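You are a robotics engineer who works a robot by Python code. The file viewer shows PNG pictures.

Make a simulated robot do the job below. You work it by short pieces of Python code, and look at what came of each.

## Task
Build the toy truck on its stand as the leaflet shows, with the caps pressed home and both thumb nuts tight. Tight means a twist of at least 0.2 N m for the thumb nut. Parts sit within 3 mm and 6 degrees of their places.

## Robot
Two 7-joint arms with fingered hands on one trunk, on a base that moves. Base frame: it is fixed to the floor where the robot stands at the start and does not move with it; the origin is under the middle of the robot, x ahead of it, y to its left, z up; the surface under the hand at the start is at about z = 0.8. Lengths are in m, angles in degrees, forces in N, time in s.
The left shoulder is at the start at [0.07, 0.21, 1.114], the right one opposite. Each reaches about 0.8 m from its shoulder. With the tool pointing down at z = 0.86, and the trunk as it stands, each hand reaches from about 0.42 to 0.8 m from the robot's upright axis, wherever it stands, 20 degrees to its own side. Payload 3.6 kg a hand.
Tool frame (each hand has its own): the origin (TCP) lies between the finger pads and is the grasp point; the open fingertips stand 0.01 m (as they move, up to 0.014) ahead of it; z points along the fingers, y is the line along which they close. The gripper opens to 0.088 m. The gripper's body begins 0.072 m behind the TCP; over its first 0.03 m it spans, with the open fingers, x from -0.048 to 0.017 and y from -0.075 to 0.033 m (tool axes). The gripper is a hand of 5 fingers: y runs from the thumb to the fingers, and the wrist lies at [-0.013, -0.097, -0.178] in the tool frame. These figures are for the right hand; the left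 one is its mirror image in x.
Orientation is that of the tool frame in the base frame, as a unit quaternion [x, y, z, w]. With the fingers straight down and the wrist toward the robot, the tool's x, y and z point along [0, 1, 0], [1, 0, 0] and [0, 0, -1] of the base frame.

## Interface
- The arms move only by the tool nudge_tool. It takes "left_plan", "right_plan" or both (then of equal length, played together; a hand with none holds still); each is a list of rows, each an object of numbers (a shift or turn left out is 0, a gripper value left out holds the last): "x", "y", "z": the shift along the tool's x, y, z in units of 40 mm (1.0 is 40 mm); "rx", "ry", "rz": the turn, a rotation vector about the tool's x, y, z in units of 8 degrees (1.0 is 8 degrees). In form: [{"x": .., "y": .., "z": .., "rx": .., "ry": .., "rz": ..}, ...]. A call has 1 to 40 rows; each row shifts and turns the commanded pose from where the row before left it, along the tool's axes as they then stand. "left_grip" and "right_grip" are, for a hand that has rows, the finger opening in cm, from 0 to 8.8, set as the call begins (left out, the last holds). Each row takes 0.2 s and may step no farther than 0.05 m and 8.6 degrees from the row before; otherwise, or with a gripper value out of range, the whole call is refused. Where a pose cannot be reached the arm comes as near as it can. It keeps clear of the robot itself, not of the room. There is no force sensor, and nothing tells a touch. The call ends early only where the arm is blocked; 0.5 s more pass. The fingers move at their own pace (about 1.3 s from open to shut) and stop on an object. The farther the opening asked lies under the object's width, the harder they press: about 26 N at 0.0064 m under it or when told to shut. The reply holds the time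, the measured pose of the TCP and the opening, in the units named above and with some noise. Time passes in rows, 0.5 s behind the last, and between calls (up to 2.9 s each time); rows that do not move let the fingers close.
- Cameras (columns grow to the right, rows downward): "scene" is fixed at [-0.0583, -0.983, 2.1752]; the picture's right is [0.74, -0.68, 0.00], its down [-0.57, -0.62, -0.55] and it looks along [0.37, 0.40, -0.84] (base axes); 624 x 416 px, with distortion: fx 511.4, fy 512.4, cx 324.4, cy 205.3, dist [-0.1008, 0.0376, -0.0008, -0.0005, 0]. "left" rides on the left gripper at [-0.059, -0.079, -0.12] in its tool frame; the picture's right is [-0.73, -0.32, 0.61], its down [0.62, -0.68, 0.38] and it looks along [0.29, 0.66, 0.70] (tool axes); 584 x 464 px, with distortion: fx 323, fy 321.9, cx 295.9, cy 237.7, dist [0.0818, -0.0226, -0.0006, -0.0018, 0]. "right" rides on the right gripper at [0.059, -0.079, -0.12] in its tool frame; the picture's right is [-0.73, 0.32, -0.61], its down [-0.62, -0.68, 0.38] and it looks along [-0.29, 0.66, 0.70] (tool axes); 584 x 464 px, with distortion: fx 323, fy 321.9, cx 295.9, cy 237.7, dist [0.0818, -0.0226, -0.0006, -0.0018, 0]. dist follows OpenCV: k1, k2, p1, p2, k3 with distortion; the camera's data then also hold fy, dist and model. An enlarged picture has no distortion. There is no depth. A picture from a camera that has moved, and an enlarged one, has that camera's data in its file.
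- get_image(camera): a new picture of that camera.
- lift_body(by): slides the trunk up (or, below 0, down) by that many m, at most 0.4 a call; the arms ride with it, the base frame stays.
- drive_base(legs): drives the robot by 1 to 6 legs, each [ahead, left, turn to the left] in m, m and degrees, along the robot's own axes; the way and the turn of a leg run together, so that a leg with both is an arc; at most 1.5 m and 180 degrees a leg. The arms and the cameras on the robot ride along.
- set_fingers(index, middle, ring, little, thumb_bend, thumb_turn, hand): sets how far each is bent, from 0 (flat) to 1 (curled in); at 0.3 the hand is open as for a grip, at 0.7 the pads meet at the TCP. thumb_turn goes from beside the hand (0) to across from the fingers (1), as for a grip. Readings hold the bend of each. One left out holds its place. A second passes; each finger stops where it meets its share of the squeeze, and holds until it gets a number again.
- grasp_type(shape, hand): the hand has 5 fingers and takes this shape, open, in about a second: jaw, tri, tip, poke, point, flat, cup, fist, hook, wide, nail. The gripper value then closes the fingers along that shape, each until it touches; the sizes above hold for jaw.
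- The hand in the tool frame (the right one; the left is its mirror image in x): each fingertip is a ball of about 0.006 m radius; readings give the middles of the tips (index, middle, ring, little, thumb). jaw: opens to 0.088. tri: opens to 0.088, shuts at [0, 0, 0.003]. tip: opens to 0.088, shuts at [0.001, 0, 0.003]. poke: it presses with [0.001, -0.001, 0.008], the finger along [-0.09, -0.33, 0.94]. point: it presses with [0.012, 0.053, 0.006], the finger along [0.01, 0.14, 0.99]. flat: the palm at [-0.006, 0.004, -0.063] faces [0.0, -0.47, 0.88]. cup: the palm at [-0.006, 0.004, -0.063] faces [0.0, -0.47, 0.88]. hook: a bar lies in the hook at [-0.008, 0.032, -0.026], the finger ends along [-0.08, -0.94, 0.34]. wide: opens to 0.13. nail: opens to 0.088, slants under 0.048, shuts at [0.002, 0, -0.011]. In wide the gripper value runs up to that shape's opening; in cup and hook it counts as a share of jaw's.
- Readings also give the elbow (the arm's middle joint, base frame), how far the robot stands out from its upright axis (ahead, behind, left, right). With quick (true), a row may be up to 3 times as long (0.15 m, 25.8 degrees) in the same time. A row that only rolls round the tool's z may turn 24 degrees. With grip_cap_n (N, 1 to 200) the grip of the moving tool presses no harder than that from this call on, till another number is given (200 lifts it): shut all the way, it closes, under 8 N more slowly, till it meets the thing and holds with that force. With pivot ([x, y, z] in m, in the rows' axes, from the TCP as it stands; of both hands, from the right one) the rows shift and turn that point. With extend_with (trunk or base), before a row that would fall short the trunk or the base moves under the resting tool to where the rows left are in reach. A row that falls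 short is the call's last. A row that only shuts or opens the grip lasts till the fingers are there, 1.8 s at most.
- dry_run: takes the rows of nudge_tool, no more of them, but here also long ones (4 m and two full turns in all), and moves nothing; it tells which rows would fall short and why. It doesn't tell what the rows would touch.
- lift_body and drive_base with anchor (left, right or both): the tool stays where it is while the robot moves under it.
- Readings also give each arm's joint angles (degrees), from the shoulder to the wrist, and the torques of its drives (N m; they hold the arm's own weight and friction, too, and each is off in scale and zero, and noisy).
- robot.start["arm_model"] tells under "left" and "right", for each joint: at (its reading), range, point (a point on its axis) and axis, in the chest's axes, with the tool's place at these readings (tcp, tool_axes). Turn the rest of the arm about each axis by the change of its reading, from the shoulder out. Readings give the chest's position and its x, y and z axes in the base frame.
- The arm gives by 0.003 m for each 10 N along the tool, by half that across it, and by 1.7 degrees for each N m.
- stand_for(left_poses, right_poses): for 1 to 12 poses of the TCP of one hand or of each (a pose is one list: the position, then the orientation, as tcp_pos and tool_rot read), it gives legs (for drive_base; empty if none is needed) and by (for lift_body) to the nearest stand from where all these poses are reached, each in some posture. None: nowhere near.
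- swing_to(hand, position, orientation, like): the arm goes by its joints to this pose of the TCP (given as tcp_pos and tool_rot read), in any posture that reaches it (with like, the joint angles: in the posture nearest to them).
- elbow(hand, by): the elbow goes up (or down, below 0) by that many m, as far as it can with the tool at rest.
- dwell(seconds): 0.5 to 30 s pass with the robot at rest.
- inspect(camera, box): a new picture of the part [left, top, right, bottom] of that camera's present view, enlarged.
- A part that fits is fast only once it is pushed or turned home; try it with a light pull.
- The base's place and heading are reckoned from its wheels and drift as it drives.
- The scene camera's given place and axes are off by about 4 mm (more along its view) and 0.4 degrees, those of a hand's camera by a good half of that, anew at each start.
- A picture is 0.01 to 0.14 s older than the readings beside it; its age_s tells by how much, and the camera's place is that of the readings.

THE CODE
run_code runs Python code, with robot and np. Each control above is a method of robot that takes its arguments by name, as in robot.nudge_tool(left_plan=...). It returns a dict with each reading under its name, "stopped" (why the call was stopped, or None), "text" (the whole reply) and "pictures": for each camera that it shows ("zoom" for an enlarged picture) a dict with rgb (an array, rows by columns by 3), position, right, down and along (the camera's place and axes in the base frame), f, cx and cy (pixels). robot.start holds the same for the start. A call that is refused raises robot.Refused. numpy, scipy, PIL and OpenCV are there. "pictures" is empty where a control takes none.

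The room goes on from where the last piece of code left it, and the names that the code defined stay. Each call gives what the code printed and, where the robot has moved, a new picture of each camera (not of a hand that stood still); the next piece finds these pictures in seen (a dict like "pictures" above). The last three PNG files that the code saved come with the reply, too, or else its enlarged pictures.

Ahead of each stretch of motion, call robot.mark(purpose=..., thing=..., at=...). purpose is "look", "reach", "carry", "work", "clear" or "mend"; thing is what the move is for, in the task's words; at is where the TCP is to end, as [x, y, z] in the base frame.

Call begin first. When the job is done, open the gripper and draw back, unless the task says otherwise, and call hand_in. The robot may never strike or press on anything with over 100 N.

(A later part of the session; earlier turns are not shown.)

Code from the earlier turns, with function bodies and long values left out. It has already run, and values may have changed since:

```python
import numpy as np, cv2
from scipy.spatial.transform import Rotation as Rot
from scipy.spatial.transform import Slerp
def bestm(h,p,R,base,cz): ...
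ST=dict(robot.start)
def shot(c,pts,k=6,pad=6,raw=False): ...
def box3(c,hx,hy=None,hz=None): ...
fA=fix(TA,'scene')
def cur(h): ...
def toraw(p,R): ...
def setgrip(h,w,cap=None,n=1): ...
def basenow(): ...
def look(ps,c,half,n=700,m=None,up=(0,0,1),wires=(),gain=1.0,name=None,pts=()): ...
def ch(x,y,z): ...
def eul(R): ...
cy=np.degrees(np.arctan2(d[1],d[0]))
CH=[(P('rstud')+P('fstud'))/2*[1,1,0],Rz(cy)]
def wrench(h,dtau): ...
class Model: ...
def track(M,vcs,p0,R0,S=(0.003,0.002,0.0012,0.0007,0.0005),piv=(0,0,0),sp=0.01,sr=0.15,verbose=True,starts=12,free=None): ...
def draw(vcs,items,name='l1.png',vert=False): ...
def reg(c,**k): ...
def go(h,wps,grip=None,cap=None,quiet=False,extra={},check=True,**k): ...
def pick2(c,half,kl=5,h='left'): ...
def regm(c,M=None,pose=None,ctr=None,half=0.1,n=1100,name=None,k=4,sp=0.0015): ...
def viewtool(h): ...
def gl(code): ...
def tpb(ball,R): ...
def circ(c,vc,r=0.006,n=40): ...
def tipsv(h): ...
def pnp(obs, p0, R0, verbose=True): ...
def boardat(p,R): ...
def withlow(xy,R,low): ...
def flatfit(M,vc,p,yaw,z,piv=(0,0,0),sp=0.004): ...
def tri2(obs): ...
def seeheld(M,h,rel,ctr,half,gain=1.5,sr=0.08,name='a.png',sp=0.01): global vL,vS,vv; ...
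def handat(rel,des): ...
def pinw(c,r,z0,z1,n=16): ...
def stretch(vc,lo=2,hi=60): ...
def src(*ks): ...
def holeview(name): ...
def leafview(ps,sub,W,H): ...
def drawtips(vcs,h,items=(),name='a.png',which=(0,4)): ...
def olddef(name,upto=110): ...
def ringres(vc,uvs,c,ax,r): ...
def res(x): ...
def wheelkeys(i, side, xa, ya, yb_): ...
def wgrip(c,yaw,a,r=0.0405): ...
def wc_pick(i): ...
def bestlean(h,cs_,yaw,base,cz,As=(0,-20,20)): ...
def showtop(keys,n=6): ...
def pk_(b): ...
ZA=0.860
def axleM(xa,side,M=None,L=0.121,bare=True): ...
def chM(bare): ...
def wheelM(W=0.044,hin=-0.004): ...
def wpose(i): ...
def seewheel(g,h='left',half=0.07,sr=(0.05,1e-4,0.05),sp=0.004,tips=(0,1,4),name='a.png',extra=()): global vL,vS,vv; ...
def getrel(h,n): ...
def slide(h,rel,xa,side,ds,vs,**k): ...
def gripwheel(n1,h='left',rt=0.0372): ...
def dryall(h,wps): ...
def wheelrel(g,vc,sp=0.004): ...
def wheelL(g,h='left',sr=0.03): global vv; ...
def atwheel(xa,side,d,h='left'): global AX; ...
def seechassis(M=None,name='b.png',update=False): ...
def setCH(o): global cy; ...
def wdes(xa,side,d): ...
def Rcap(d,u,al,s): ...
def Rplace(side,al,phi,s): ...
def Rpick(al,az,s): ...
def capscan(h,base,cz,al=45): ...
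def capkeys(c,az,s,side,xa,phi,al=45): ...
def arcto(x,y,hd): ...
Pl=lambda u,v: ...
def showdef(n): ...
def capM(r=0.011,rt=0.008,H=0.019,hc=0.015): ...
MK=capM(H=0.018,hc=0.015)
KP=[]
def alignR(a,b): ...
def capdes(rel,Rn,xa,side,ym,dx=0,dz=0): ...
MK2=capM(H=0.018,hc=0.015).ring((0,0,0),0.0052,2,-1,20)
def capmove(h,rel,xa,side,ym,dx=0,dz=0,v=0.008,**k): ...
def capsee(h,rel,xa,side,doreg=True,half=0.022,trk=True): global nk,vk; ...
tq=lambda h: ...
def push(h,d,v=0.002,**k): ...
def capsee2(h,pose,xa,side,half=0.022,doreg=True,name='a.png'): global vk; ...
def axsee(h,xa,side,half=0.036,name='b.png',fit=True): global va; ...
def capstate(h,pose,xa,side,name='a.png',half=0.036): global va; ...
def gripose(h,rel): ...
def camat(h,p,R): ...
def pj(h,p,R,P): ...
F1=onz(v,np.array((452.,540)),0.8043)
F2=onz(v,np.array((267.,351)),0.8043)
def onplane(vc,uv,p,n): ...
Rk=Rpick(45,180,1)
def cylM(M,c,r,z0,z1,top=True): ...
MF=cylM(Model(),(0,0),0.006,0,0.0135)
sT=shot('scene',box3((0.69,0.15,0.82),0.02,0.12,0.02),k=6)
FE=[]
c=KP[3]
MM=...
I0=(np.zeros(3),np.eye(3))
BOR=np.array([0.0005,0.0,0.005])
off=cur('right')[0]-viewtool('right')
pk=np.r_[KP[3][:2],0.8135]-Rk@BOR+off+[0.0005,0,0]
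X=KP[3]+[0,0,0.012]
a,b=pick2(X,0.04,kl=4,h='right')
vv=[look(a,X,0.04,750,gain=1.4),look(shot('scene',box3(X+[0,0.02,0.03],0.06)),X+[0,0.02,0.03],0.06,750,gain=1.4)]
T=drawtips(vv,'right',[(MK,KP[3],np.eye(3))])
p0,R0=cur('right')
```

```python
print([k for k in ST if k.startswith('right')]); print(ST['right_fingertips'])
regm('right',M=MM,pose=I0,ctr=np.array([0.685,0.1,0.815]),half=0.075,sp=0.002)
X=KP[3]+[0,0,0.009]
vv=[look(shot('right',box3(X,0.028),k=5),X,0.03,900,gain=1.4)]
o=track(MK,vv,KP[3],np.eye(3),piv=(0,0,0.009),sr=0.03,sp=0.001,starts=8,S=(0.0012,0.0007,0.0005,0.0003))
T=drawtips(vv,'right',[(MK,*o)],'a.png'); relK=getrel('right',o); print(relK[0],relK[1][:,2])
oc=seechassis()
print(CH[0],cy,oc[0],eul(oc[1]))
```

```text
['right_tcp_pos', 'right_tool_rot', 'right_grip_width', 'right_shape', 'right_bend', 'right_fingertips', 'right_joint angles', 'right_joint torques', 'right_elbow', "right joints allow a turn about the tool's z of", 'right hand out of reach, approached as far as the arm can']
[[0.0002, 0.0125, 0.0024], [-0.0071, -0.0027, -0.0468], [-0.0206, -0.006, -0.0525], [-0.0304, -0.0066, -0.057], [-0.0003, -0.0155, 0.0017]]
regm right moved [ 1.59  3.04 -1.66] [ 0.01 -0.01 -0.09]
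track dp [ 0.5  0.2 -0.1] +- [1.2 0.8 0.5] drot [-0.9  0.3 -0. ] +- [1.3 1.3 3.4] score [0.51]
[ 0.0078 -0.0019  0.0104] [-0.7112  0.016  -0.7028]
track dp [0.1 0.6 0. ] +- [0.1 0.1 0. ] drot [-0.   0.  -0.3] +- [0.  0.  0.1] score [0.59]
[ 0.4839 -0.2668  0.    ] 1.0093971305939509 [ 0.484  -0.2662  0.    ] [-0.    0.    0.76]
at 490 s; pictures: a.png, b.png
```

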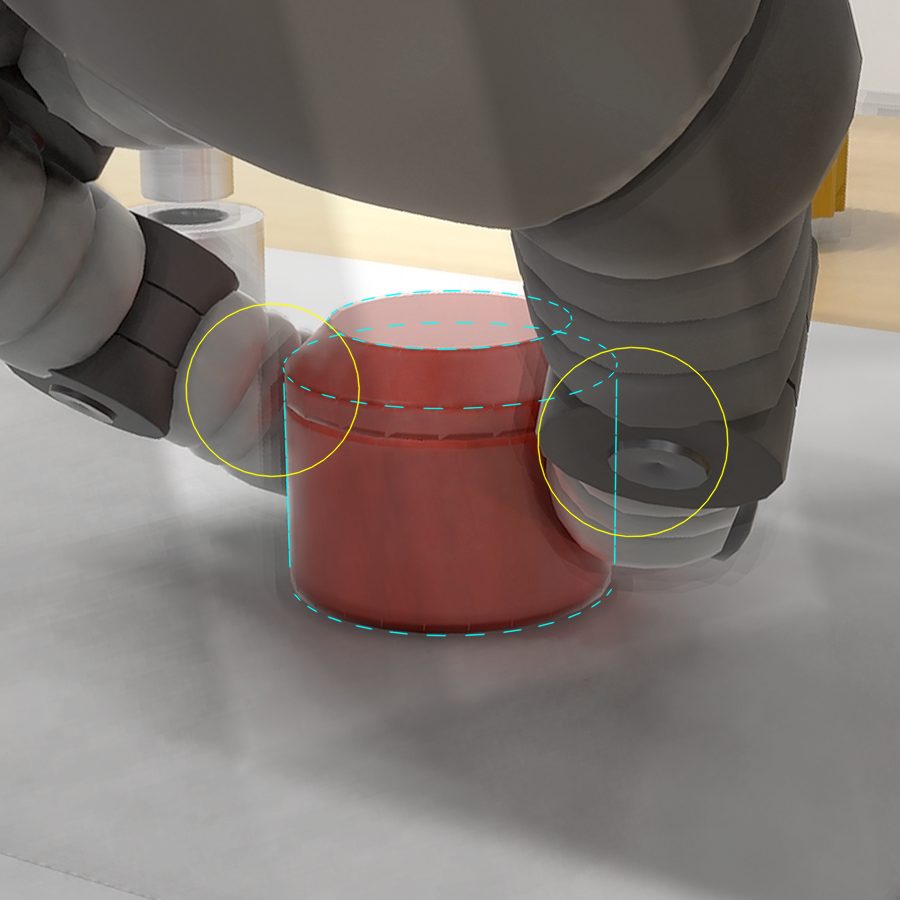

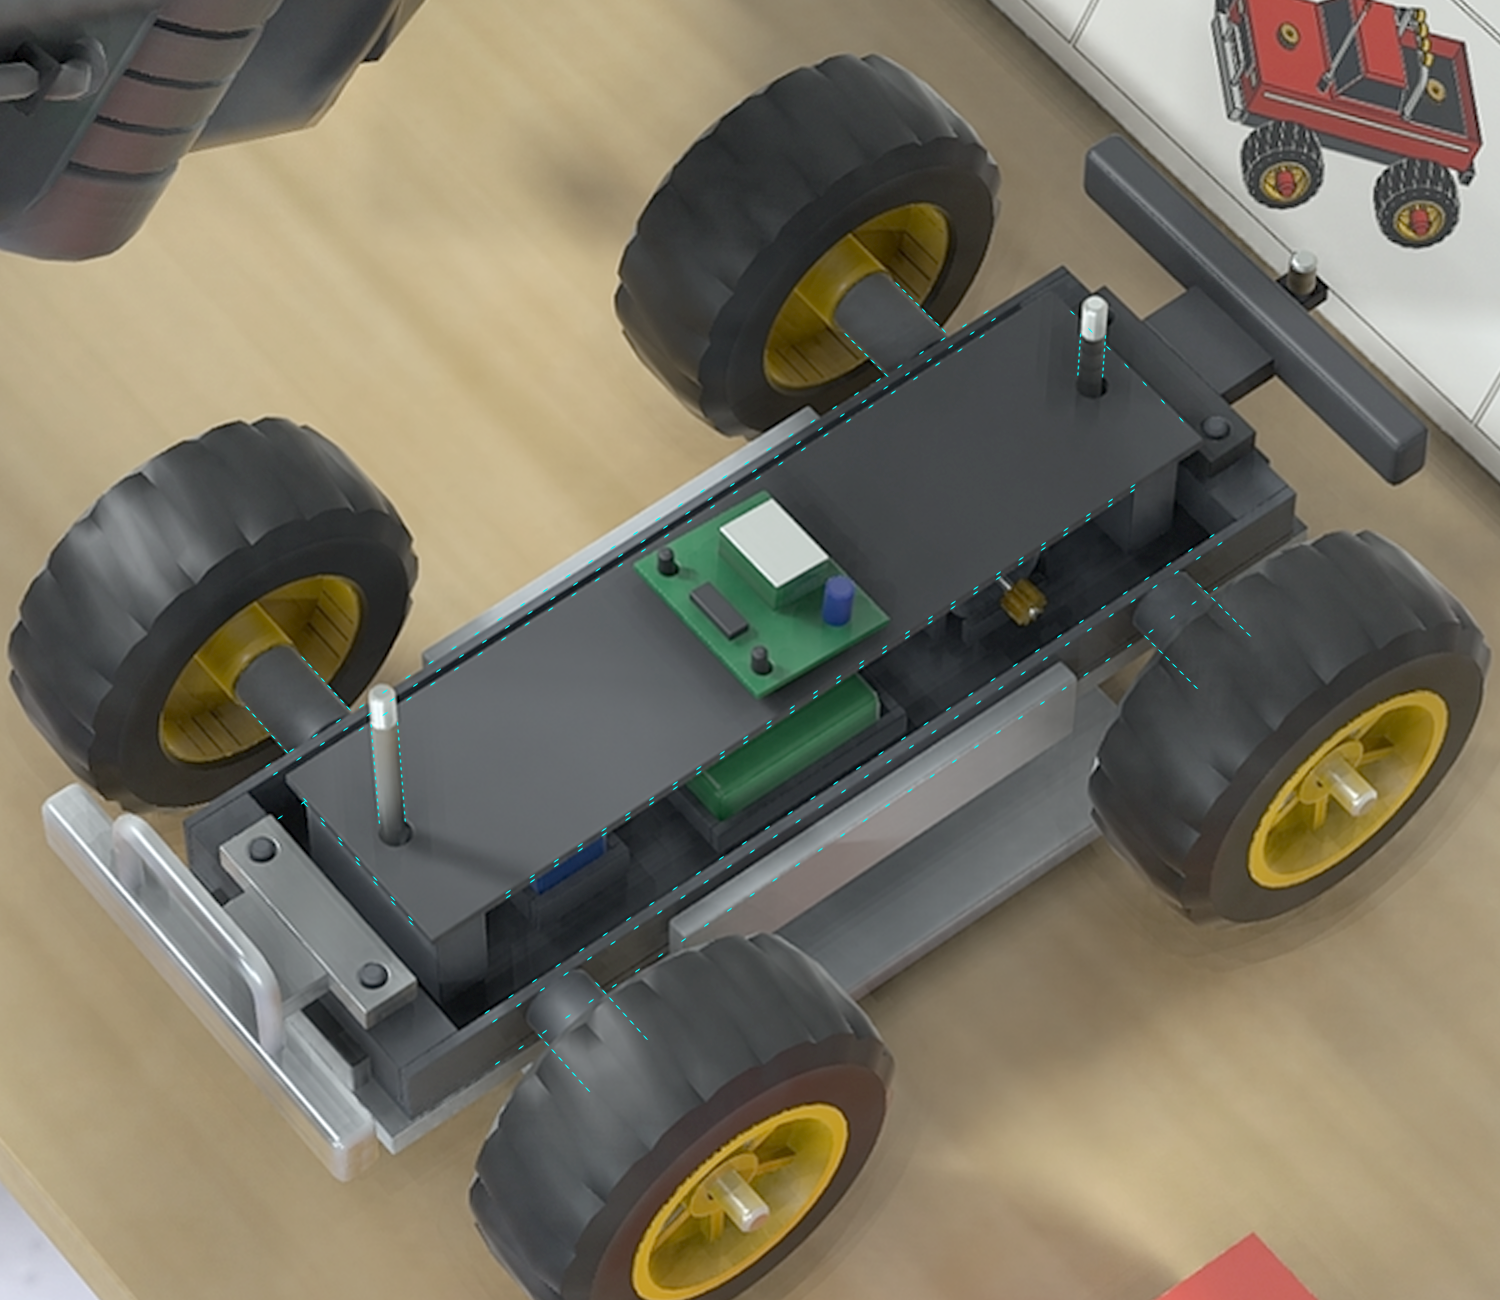

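```python
setCH(oc)
SAX={}
for xa in (0.092,-0.092):
    Xa=ch(xa,-0.115,ZA); SAX[xa]=look(shot('scene',box3(Xa,0.036)),Xa,0.036,800,gain=1.2)
relK=(np.array([0.0082,-0.0005,0.0105]),relK[1])
Rn=Rplace(-1,45,15,1)
pf,Rf=capdes(relK,Rn,0.092,-1,0.126)
p0,R0=cur('right'); Sx=Slerp([0,1],Rot.from_matrix([R0,Rf]))
pm=np.array([0.565,-0.27,0.972])
wps=[(p0+[-0.004,0,0.012],R0,0.008),(p0+[-0.03,-0.01,0.06],R0,0.025),(np.array([0.595,-0.09,0.965]),Sx(0.4).as_matrix(),0.04),(pm,Rf,0.04)]
rest=[(pf+[0,-0.03,0.10],Rf,0.04),(pf+[0,-0.022,0.01],Rf,0.025),(pf,Rf,0.008)]
if dryall('right',wps+rest+[(pf+[0,0.025,0],Rf)]):
    robot.mark(purpose='carry',thing='third red cap',at=[float(v) for v in toraw(*capdes(relK,Rn,0.092,-1,0.109))[0]])
    go('right',wps)
    reg('right'); reg('left'); print('viewtool',viewtool('right'),cur('right')[0])
    g=gripose('right',relK); Xc=g[0]+g[1][:,2]*0.008
    a,b=pick2(Xc,0.025,kl=6,h='right'); c=shot('left',box3(Xc,0.025),k=6)
    vk=[look(a,Xc,0.018,520,gain=1.3),look(c,Xc,0.018,520,gain=1.6),look(b,Xc,0.018,520,gain=1.6)]
    draw(vk,[(MK2,*g)],'a.png')
```

```text
CH [ 0.484  -0.2662  0.    ] 0.7559541942182325
32 rows: every row is in reach | right fingertips at the last pose, as now bent (base frame): [[0.586, -0.38, 0.863], [0.563, -0.42, 0.888], [0.561, -0.434, 0.881], [0.561, -0.443, 0.878], [0.559, -0.381, 0.856]]
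right t 495.1 at [ 0.5647 -0.2684  0.9705] err mm [-0.3  1.6 -1.5] deg [-0.13 -0.09  0.11] grip 0.0166 q [-4.8, 67.0, -28.1, 100.1, 13.4, 3.7, 91.5] cz 1.3322
_tmp 179 leaflet points
reg right [ 1.29  1.5  -0.38 -0.06  0.11  0.05] cost 10.2
_tmp 224 leaflet points
reg left [-0.71  1.79 -0.92 -0.1   0.01 -0.03] cost 13.1
viewtool [ 0.5641 -0.2724  0.9706] [ 0.565 -0.27   0.972]
at 495 s; pictures: scene, right, a.png
```

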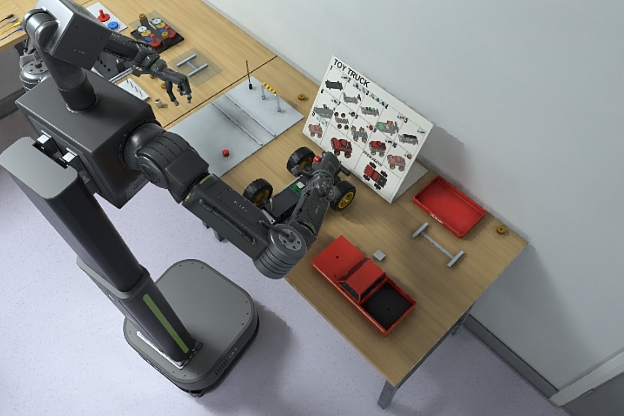

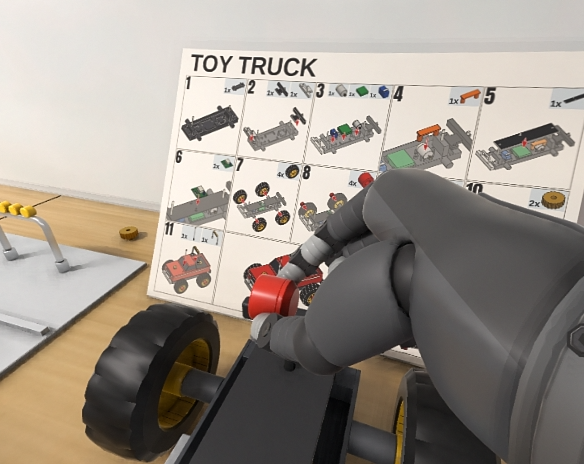

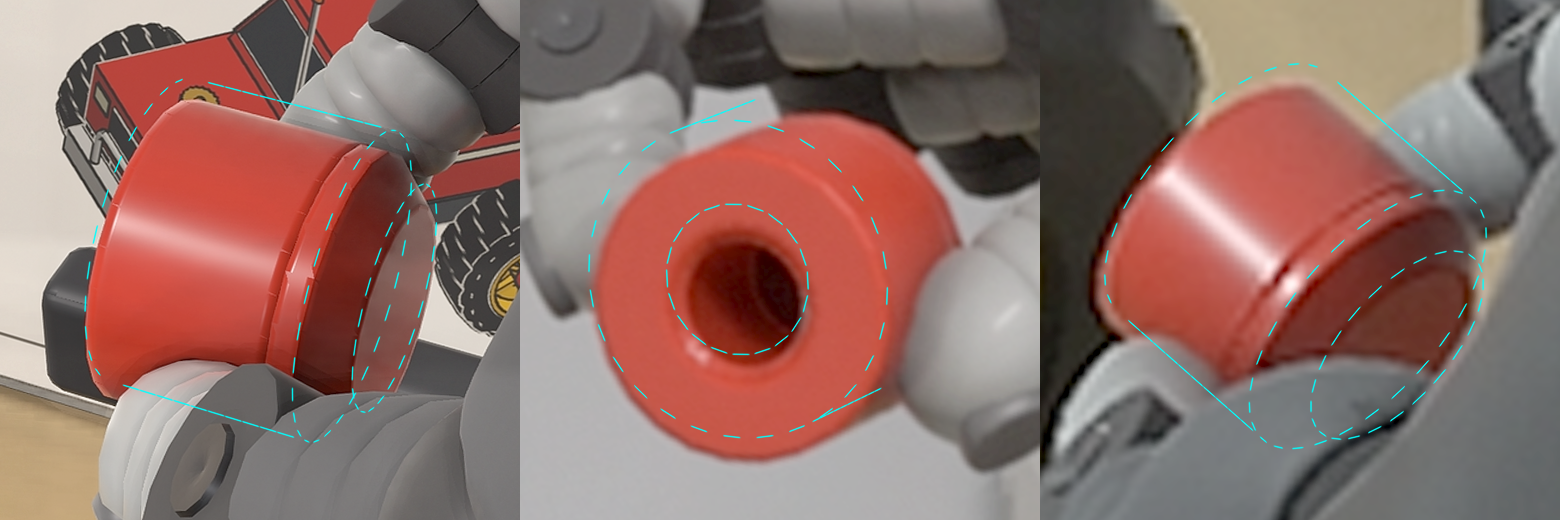

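```python
MK3=Model().tube((0,0,0.001),(0,0,0.014),0.011,10).ring((0,0,0.018),0.008,2,1,24).ring((0,0,0.015),0.011,2,1,28).ring((0,0,0),0.0107,2,-1,28,True).ring((0,0,0),0.0052,2,-1,20)
nk=track(MK3,vk,*g,piv=(0,0,0.005),sr=0.05,sp=0.002,starts=14,S=(0.002,0.0012,0.0007,0.0005,0.0003))
draw(vk,[(MK3,*nk)],'c.png'); relK=getrel('right',nk); print(relK[0],CH[1].T@nk[1][:,2])
for sub in ([0,1],[0,2]):
    n2=track(MK3,[vk[i] for i in sub],*nk,piv=(0,0,0.005),sr=0.05,sp=0.002,starts=6,S=(0.0012,0.0007,0.0005,0.0003))
```

```text
track dp [-0.3  0.  -1.7] +- [0.2 0.1 0.1] drot [ 0.2  0.  -0.6] +- [0.7 5.7 0.9] score [0.52 0.68 0.54]
[ 0.0071 -0.0012  0.0116] [-0.01   -0.9999 -0.0029]
track dp [ 0.4 -0.  -0.2] +- [0.2 0.2 0.1] drot [-0.2  0.  -0.3] +- [0.9 5.7 1.1] score [0.53 0.69]
track dp [-0.8 -0.4  0.9] +- [0.4 0.2 0.4] drot [-0.1 -0.   0.4] +- [0.8 5.7 0.9] score [0.53 0.56]
at 495 s; pictures: c.png
```

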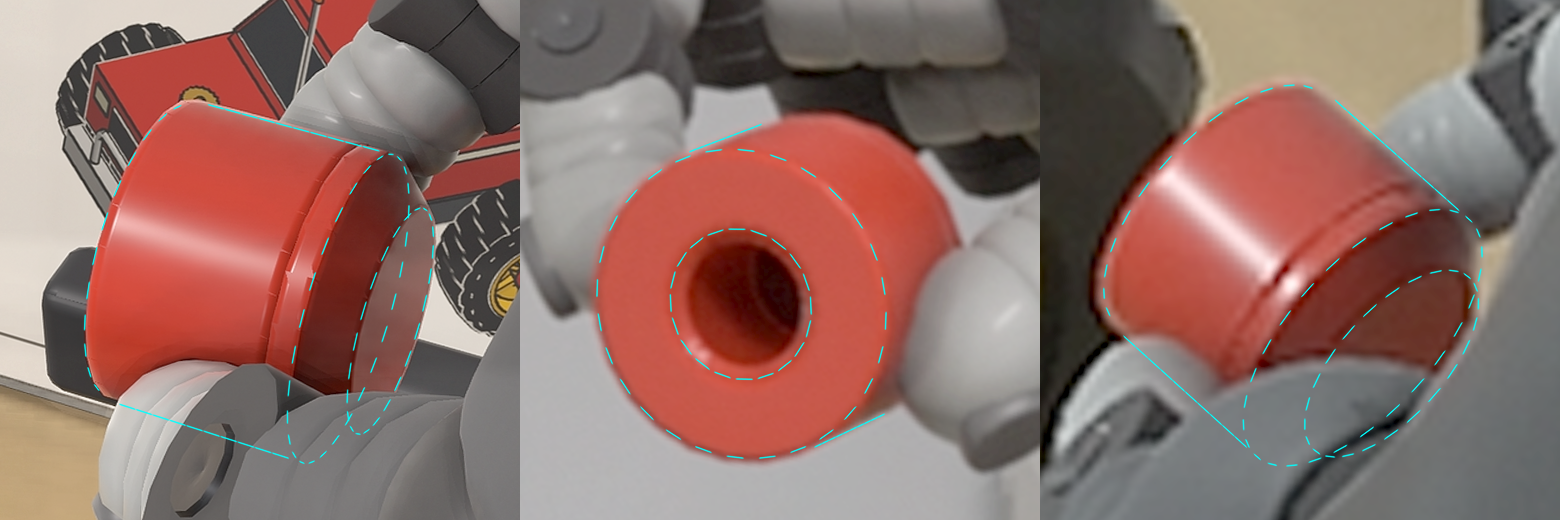

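```python
off=cur('right')[0]-viewtool('right')
pf,Rf=capdes(relK,Rn,0.092,-1,0.1255,dz=-0.0003); pf=pf+off
go('right',[(pf+[0,-0.028,0.10],Rf,0.04),(pf+[0,-0.02,0.008],Rf,0.025),(pf,Rf,0.008)])
nk=capsee('right',relK,0.092,-1)
axsee('right',0.092,-1)
```

```text
right t 498.1 at [ 0.579  -0.4022  0.865 ] err mm [ 0.  -0.8 -0. ] deg [-0.06  0.32  0.23] grip 0.0166 q [9.1, 56.4, -40.4, 52.3, -0.8, 40.2, 100.5] cz 1.3311
_tmp 160 leaflet points
reg right [ 1.48  0.85 -0.8  -0.03  0.08  0.05] cost 8.1
by grip [ 0.0918 -0.1268  0.861 ] [-0. -1. -0.]
track dp [-0.1 -0.2 -0.3] +- [0.6 0.3 0.5] drot [0.1 0.  0.3] +- [1.3 5.7 1.3] score [0.52]
tracked [ 0.0917 -0.127   0.8607] [ 0.005 -1.    -0.001]
track dp [ 0.4 -0.3 -0.7] +- [0.5 0.3 0.5] drot [0. 0. 0.] +- [0.3 1.1 0.3] score [0.74]
rim centre [ 0.0923 -0.1148  0.859 ]
at 498 s; pictures: scene, right, a.png, b.png
```

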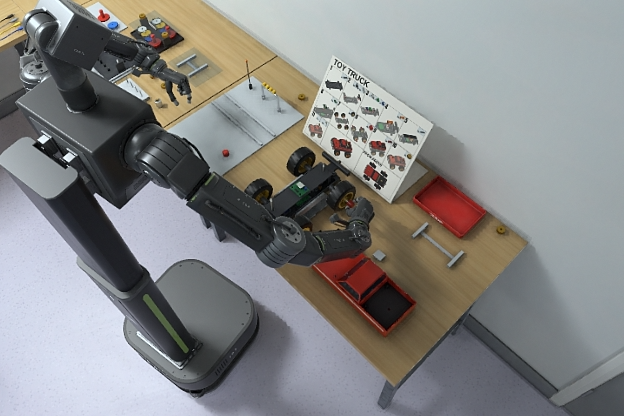

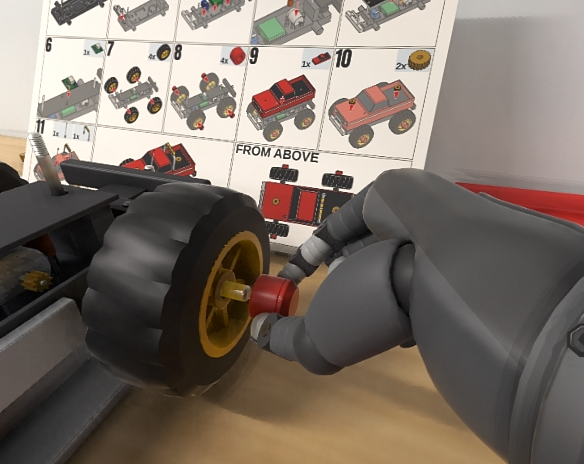

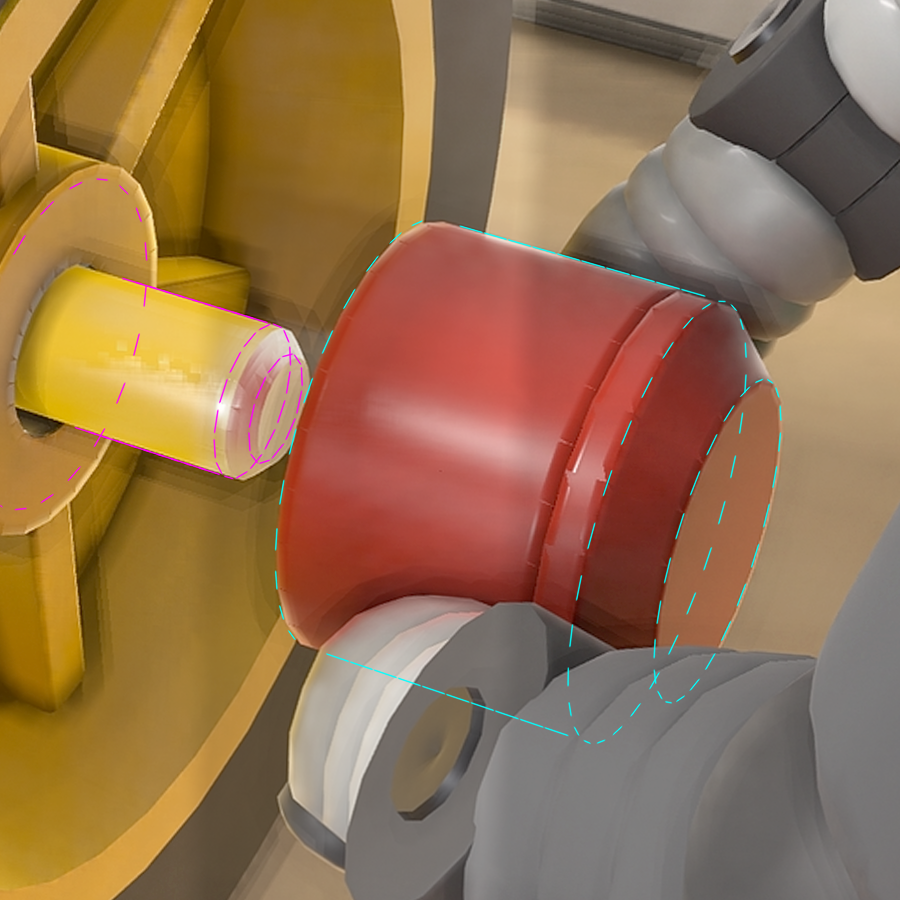

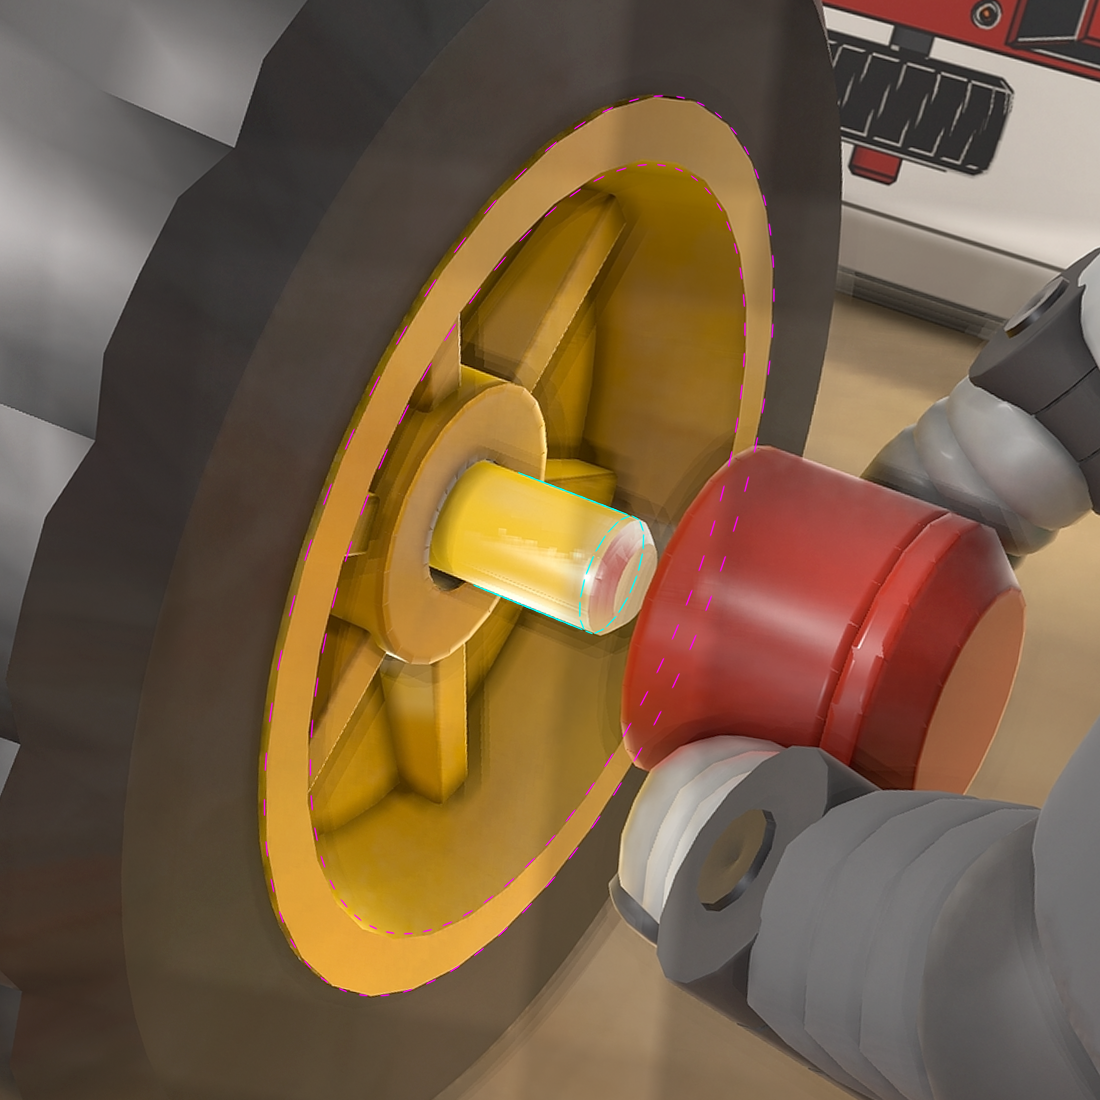

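```python
relK=getrel('right',nk)
t0=tq('right')
robot.mark(purpose='work',thing='third red cap onto the rear axle',at=[float(v) for v in toraw(*capdes(relK,Rn,0.092,-1,0.109))[0]])
off=cur('right')[0]-viewtool('right')
p1,R1=capdes(relK,cur('right')[1],0.092,-1,0.124,dz=-0.0005,dx=0.0001); p2,_=capdes(relK,cur('right')[1],0.092,-1,0.114,dz=-0.0005,dx=0.0001)
go('right',[(p1+off,R1,0.002,1),(p2+off,R1,0.003)],win=1.0)
print('force',wrench('right',tq('right')-t0),np.round(tq('right')-t0,2))
nk=capsee('right',relK,0.092,-1)
```

```text
right t 499.7 at [ 0.5792 -0.3891  0.8646] err mm [ 0.1 -0.7  0.3] deg [-0.06  0.44  0.03] grip 0.0166 q [7.8, 56.5, -39.6, 56.0, -0.1, 36.7, 99.7] cz 1.3311
force [-0.1  0.2  0.1] [-0.75  0.05  0.34  0.52  0.06 -0.01  0.04]
_tmp 159 leaflet points
reg right [ 0.21  0.13 -0.3  -0.02  0.06 -0.06] cost 2.1
by grip [ 0.0922 -0.1136  0.8605] [-0. -1.  0.]
track dp [-0.1 -0.2 -0.2] +- [0.5 0.3 0.5] drot [-1.  -0.  -0.1] +- [1.3 5.7 1.3] score [0.51]
tracked [ 0.0921 -0.1138  0.8601] [-0.003 -1.     0.018]
at 500 s; pictures: scene, right, a.png
```

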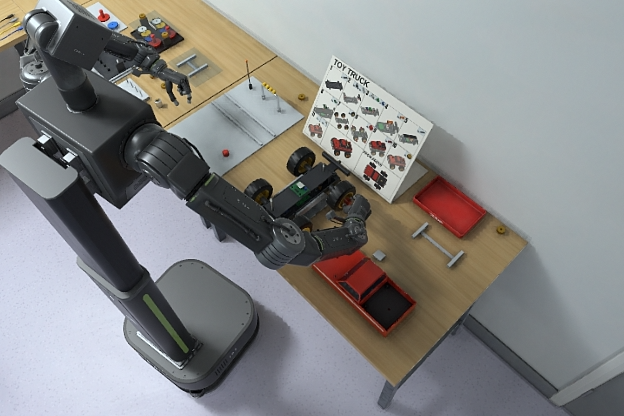

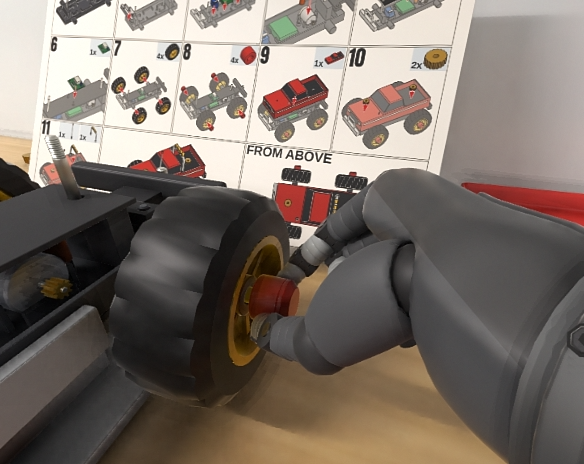

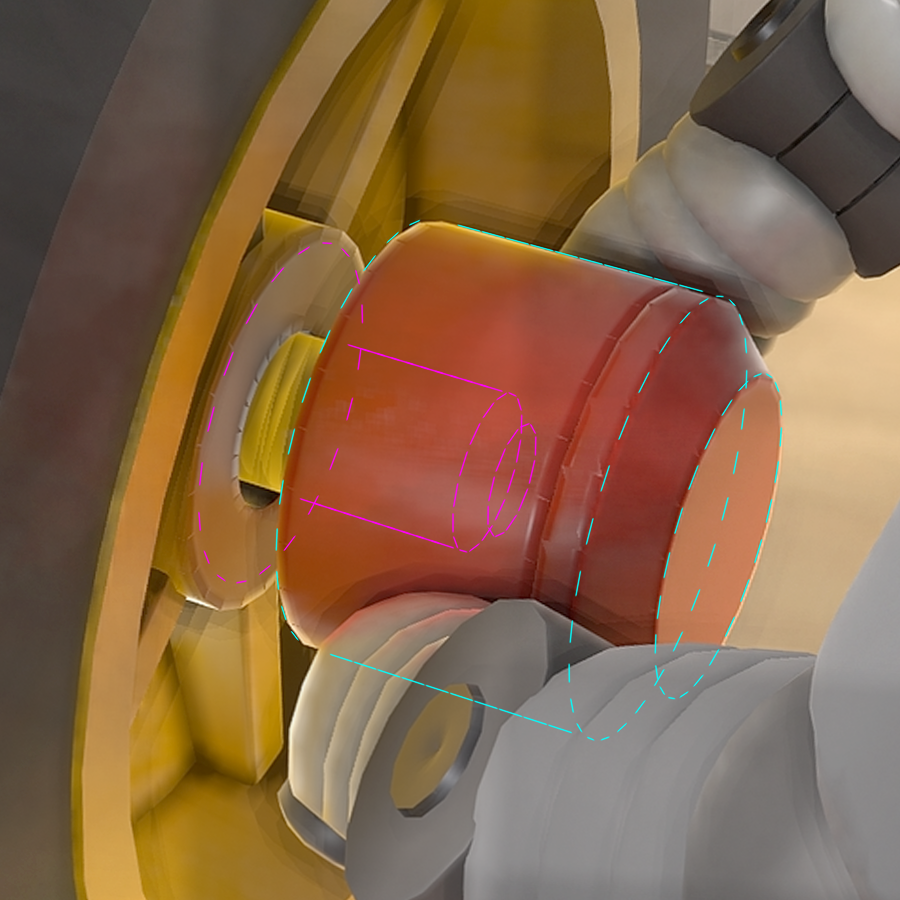

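```python
push('right',[0,0.0155,0],v=0.0025,cap=20)
print('force',wrench('right',tq('right')-t0),np.round(tq('right')-t0,2))
g=(ch(0.092,-0.108,ZA),nk[1])
nk=capstate('right',g,0.092,-1)
```

```text
right t 501.6 at [ 0.5782 -0.3791  0.8642] err mm [-0.8 -6.2 -0.1] deg [-0.04  0.36 -0.44] grip 0.0153 q [6.7, 56.7, -39.0, 59.3, 0.5, 33.6, 99.0] cz 1.331
force [-2.8  8.9  0.9] [-0.9  -4.08 -0.78  4.67 -0.29  1.53  0.12]
_tmp 149 leaflet points
reg right [ 0.93  1.07 -0.58 -0.04  0.06 -0.  ] cost 5.0
rim [ 0.0921 -0.1143  0.8597] cap end [ 0.0923 -0.1258  0.8605] axis [ 0.008 -1.    -0.003] sticks out 11.6 | hand [ 0.0924 -0.117   0.8649] cmd [ 0.0935 -0.1079  0.8643]
at 502 s; pictures: scene, right, a.png
```

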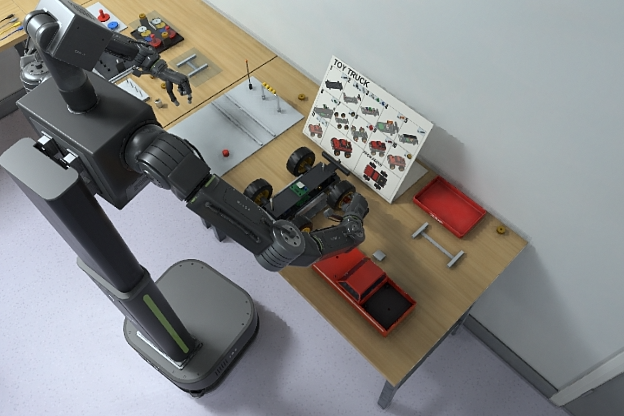

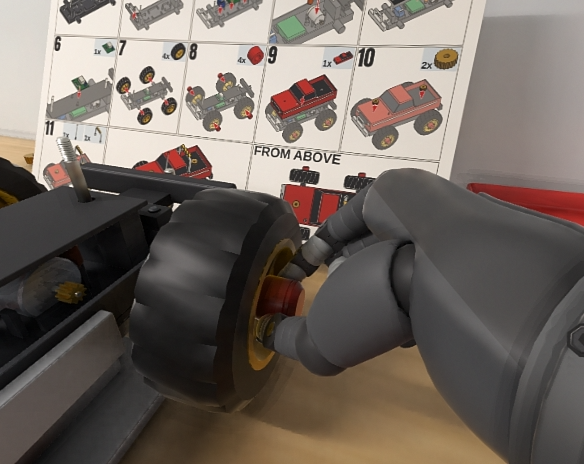

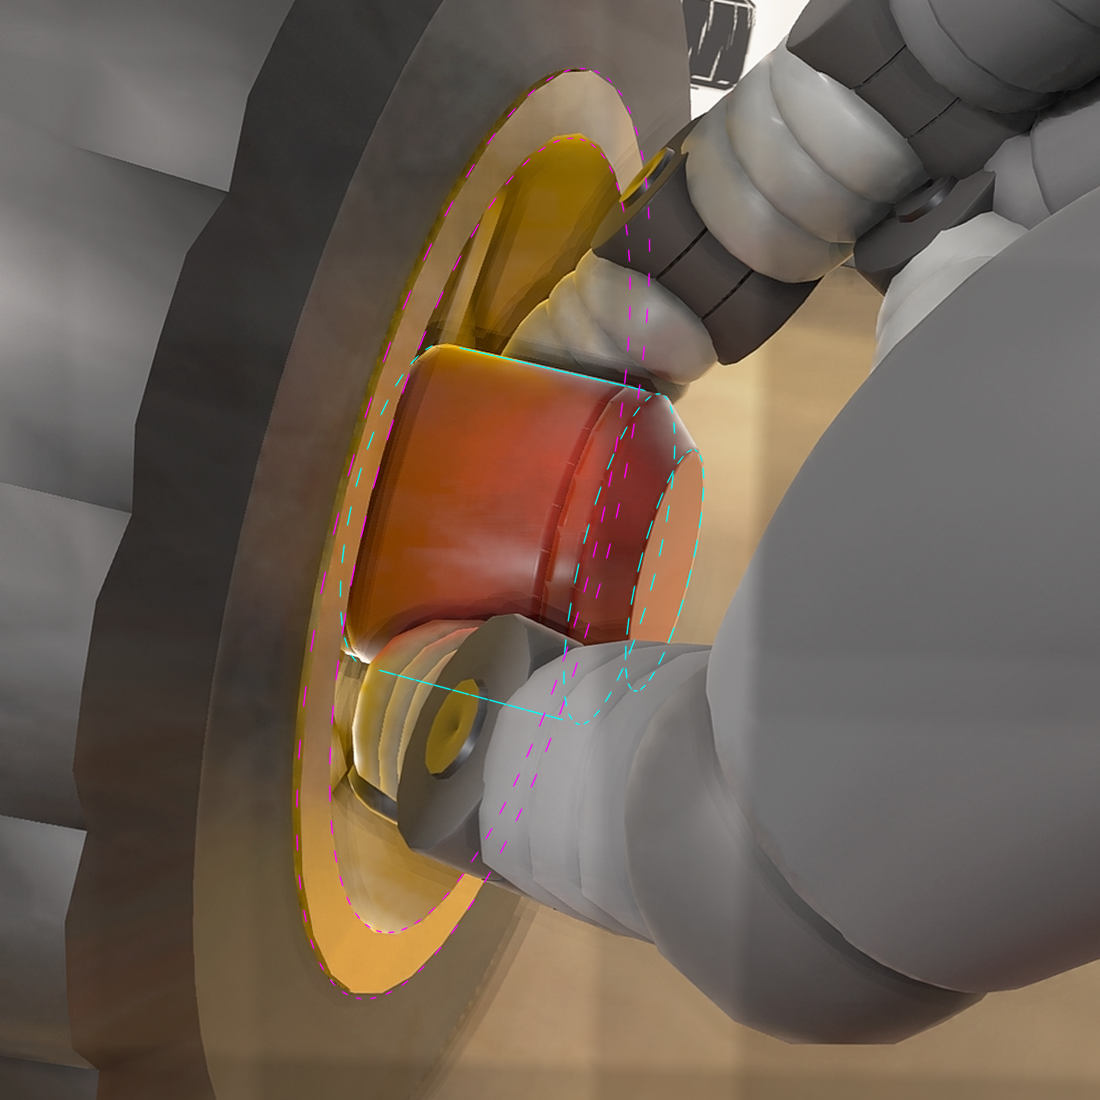

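```python
push('right',[0,0.003,0],v=0.002)
print('force',wrench('right',tq('right')-t0),np.round(tq('right')-t0,2))
nk=capstate('right',nk,0.092,-1,name='b.png')
push('right',[0,-0.0175,0],v=0.004)
print('force',wrench('right',tq('right')-t0),np.round(tq('right')-t0,2))
nk=capstate('right',nk,0.092,-1)
```

```text
right t 502.9 at [ 0.5781 -0.3787  0.8627] err mm [-0.9 -8.8 -1.6] deg [-0.25  0.37 -0.47] grip 0.0159 q [6.8, 56.7, -39.1, 59.7, 0.5, 33.0, 99.0] cz 1.3323
force [-1.1 13.8  0.9] [ 0.47 -5.94 -1.38  7.08 -0.23  2.1   0.2 ]
_tmp 148 leaflet points
reg right [ 0.28  0.76 -0.15 -0.03  0.04  0.01] cost 2.1
rim [ 0.0922 -0.1144  0.8598] cap end [ 0.0924 -0.1259  0.8606] axis [ 0.008 -1.    -0.006] sticks out 11.5 | hand [ 0.0929 -0.1152  0.8652] cmd [ 0.0935 -0.1049  0.8643]
right t 504.6 at [ 0.5794 -0.3856  0.8634] err mm [ 0.3  1.8 -0.9] deg [0.06 0.29 0.16] grip 0.0158 q [7.7, 56.3, -39.6, 56.4, 0.1, 36.4, 99.3] cz 1.3323
force [-0.3 -1.9  0.8] [-0.1   1.13  0.49 -0.63  0.1  -0.17  0.01]
_tmp 154 leaflet points
reg right [ 0.58  1.1  -0.54 -0.04  0.04  0.05] cost 4.7
rim [ 0.092  -0.1152  0.8596] cap end [ 0.092  -0.1281  0.8602] axis [ 0.004 -1.    -0.004] sticks out 12.9 | hand [ 0.0927 -0.1229  0.8635] cmd [ 0.0935 -0.1224  0.8643]
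at 505 s; pictures: scene, right, b.png, a.png
```

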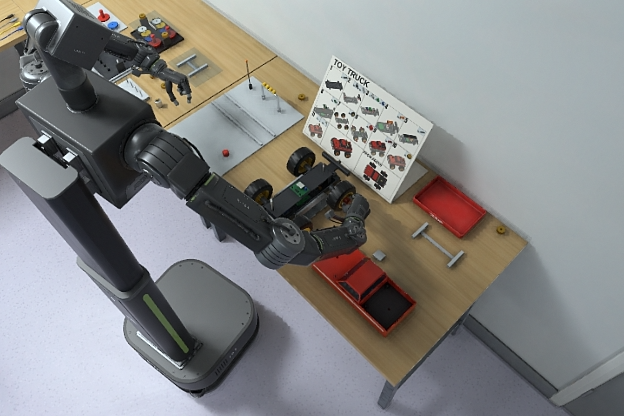

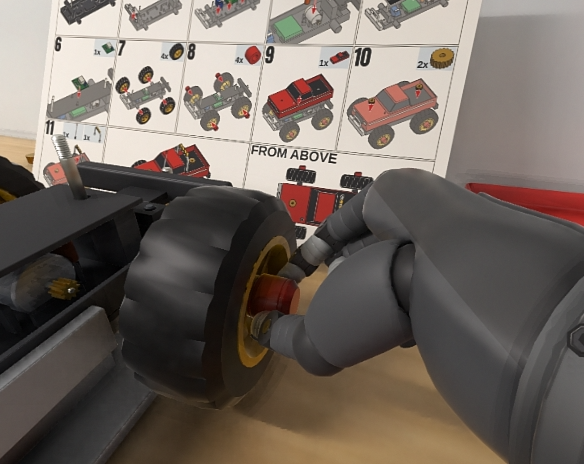

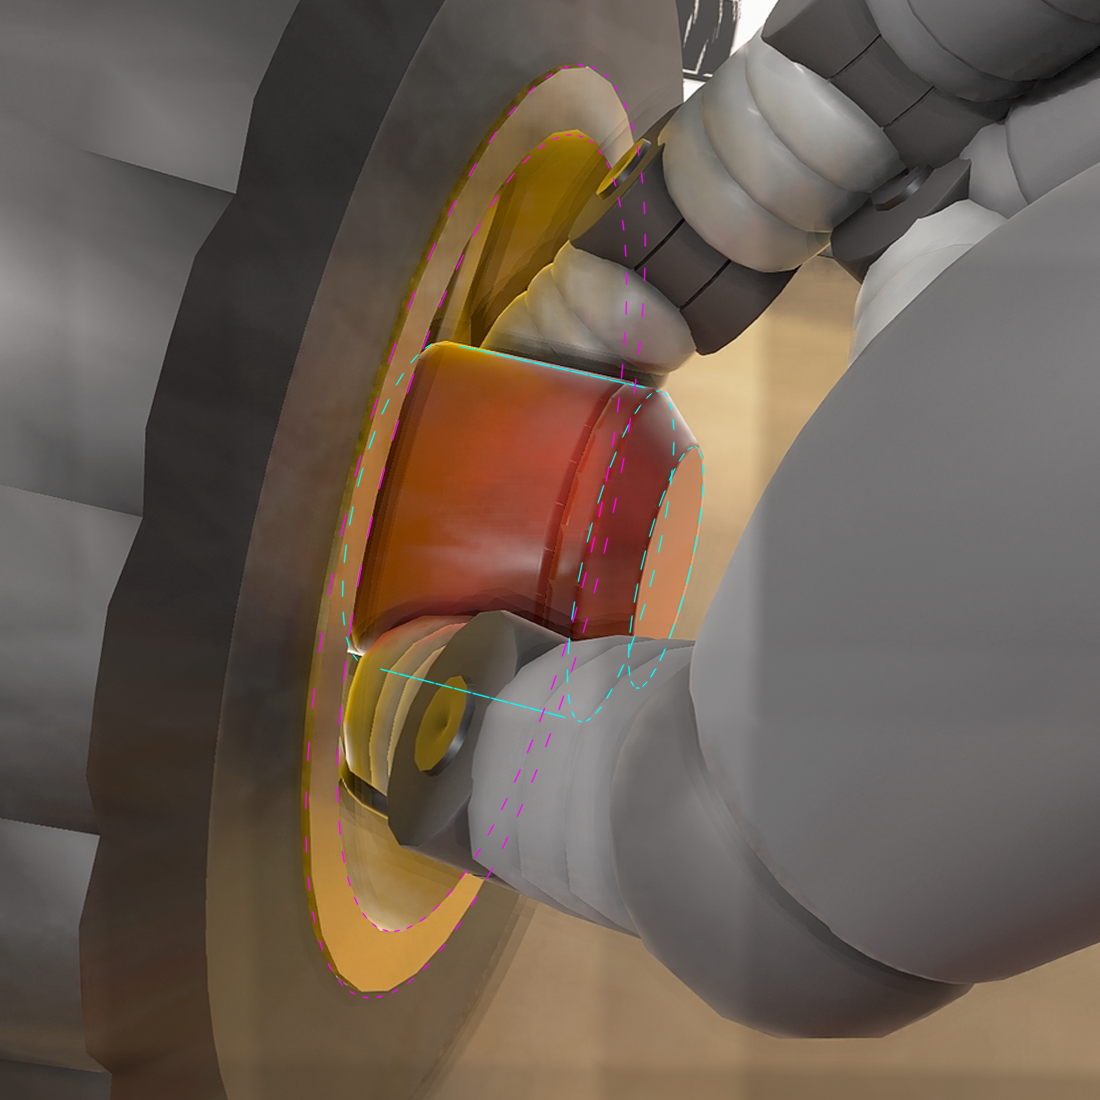

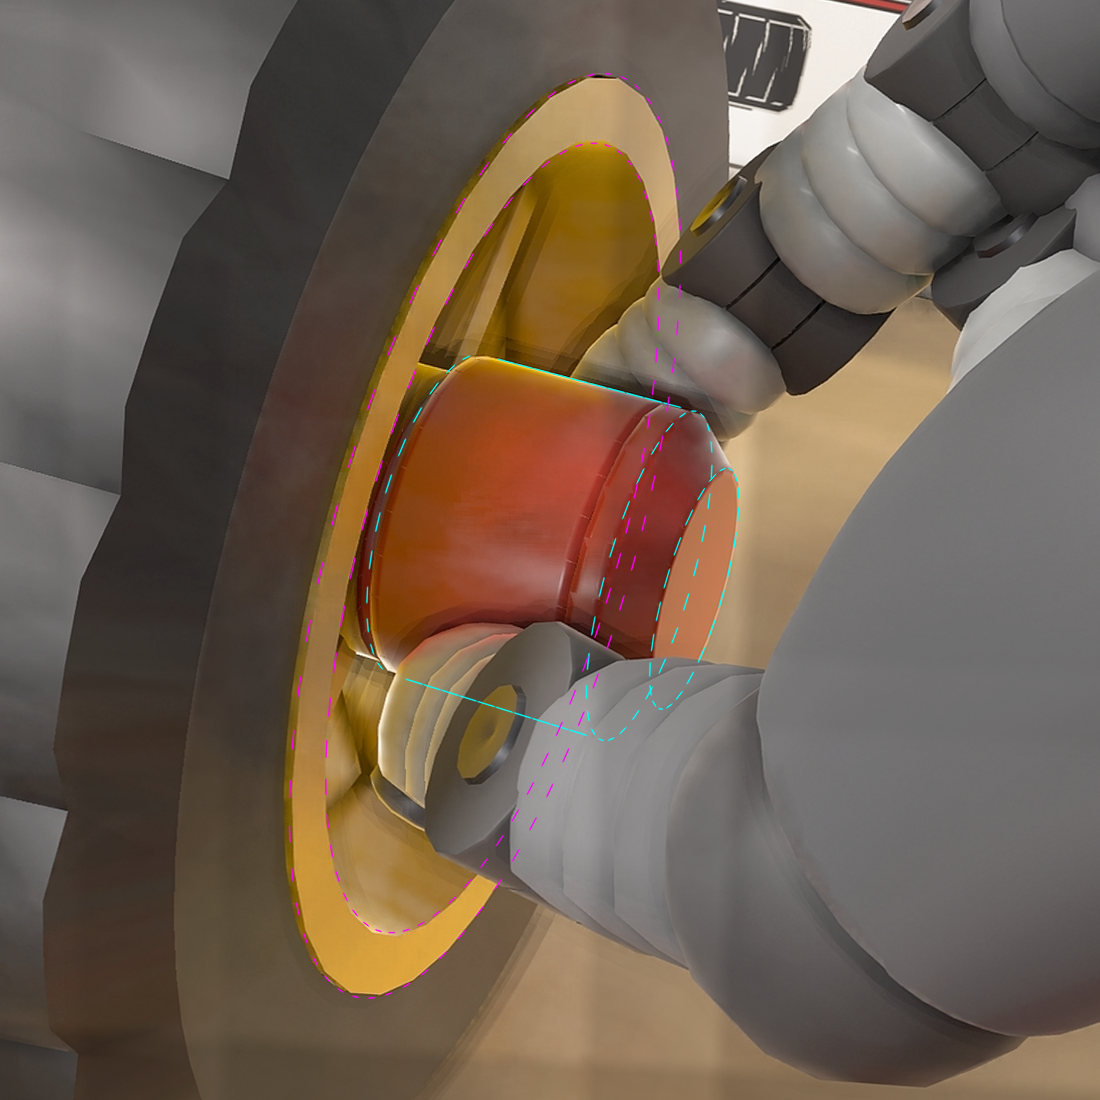

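```python
push('right',[0,-0.0025,0],v=0.003)
print('force',wrench('right',tq('right')-t0),np.round(tq('right')-t0,2))
nk=capstate('right',nk,0.092,-1)
# plan last cap
base,cz=basenow()
for az in [180,195,210]:
    for al,phi in [(45,15),(45,30),(55,20),(55,30)]:
        Rn=Rplace(-1,al,phi,1); Rk=Rpick(90-al,az,1)
        pf=ch(-0.092,-0.1255,0.86)+[0,-0.0135,0.003]
        K=np.array([[-0.048,0.035,-0.03],[-0.048,0.02,-0.022],[-0.032,0.035,-0.012],[-0.048,0.035,-0.06],[-0.048,0.03,-0.1]])@Rn.T+pf
        if az==180: print(al,phi,np.round(K,3).tolist(),'m %.0f'%bestm('right',pf,Rn,base,cz))
```

```text
right t 505.5 at [ 0.5781 -0.3872  0.8631] err mm [-1.   2.7 -1.2] deg [0.06 0.29 0.16] grip 0.0158 q [8.0, 56.2, -39.8, 55.6, 0.0, 37.1, 99.4] cz 1.3309
force [ 0.  -5.6  0.6] [-1.08  2.47  1.14 -2.41  0.3  -0.75 -0.05]
_tmp 152 leaflet points
reg right [ 0.58  1.79  0.23 -0.1   0.07 -0.01] cost 8.5
rim [ 0.0918 -0.1152  0.8594] cap end [ 0.0918 -0.1281  0.8599] axis [ 0.002 -1.    -0.004] sticks out 12.9 | hand [ 0.0922 -0.1243  0.8633] cmd [ 0.0935 -0.1249  0.8643]
45 15 [[0.431, -0.461, 0.86], [0.418, -0.456, 0.85], [0.432, -0.437, 0.858], [0.426, -0.482, 0.88], [0.415, -0.511, 0.906]] m 34
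45 30 [[0.431, -0.461, 0.869], [0.421, -0.456, 0.857], [0.431, -0.437, 0.868], [0.421, -0.482, 0.888], [0.403, -0.511, 0.91]] m 28
55 20 [[0.428, -0.463, 0.872], [0.416, -0.458, 0.861], [0.43, -0.439, 0.867], [0.42, -0.48, 0.895], [0.405, -0.503, 0.924]] m 36
55 30 [[0.426, -0.463, 0.878], [0.416, -0.458, 0.865], [0.429, -0.439, 0.873], [0.414, -0.48, 0.899], [0.394, -0.503, 0.925]] m 30
at 505 s; pictures: scene, a.png
```

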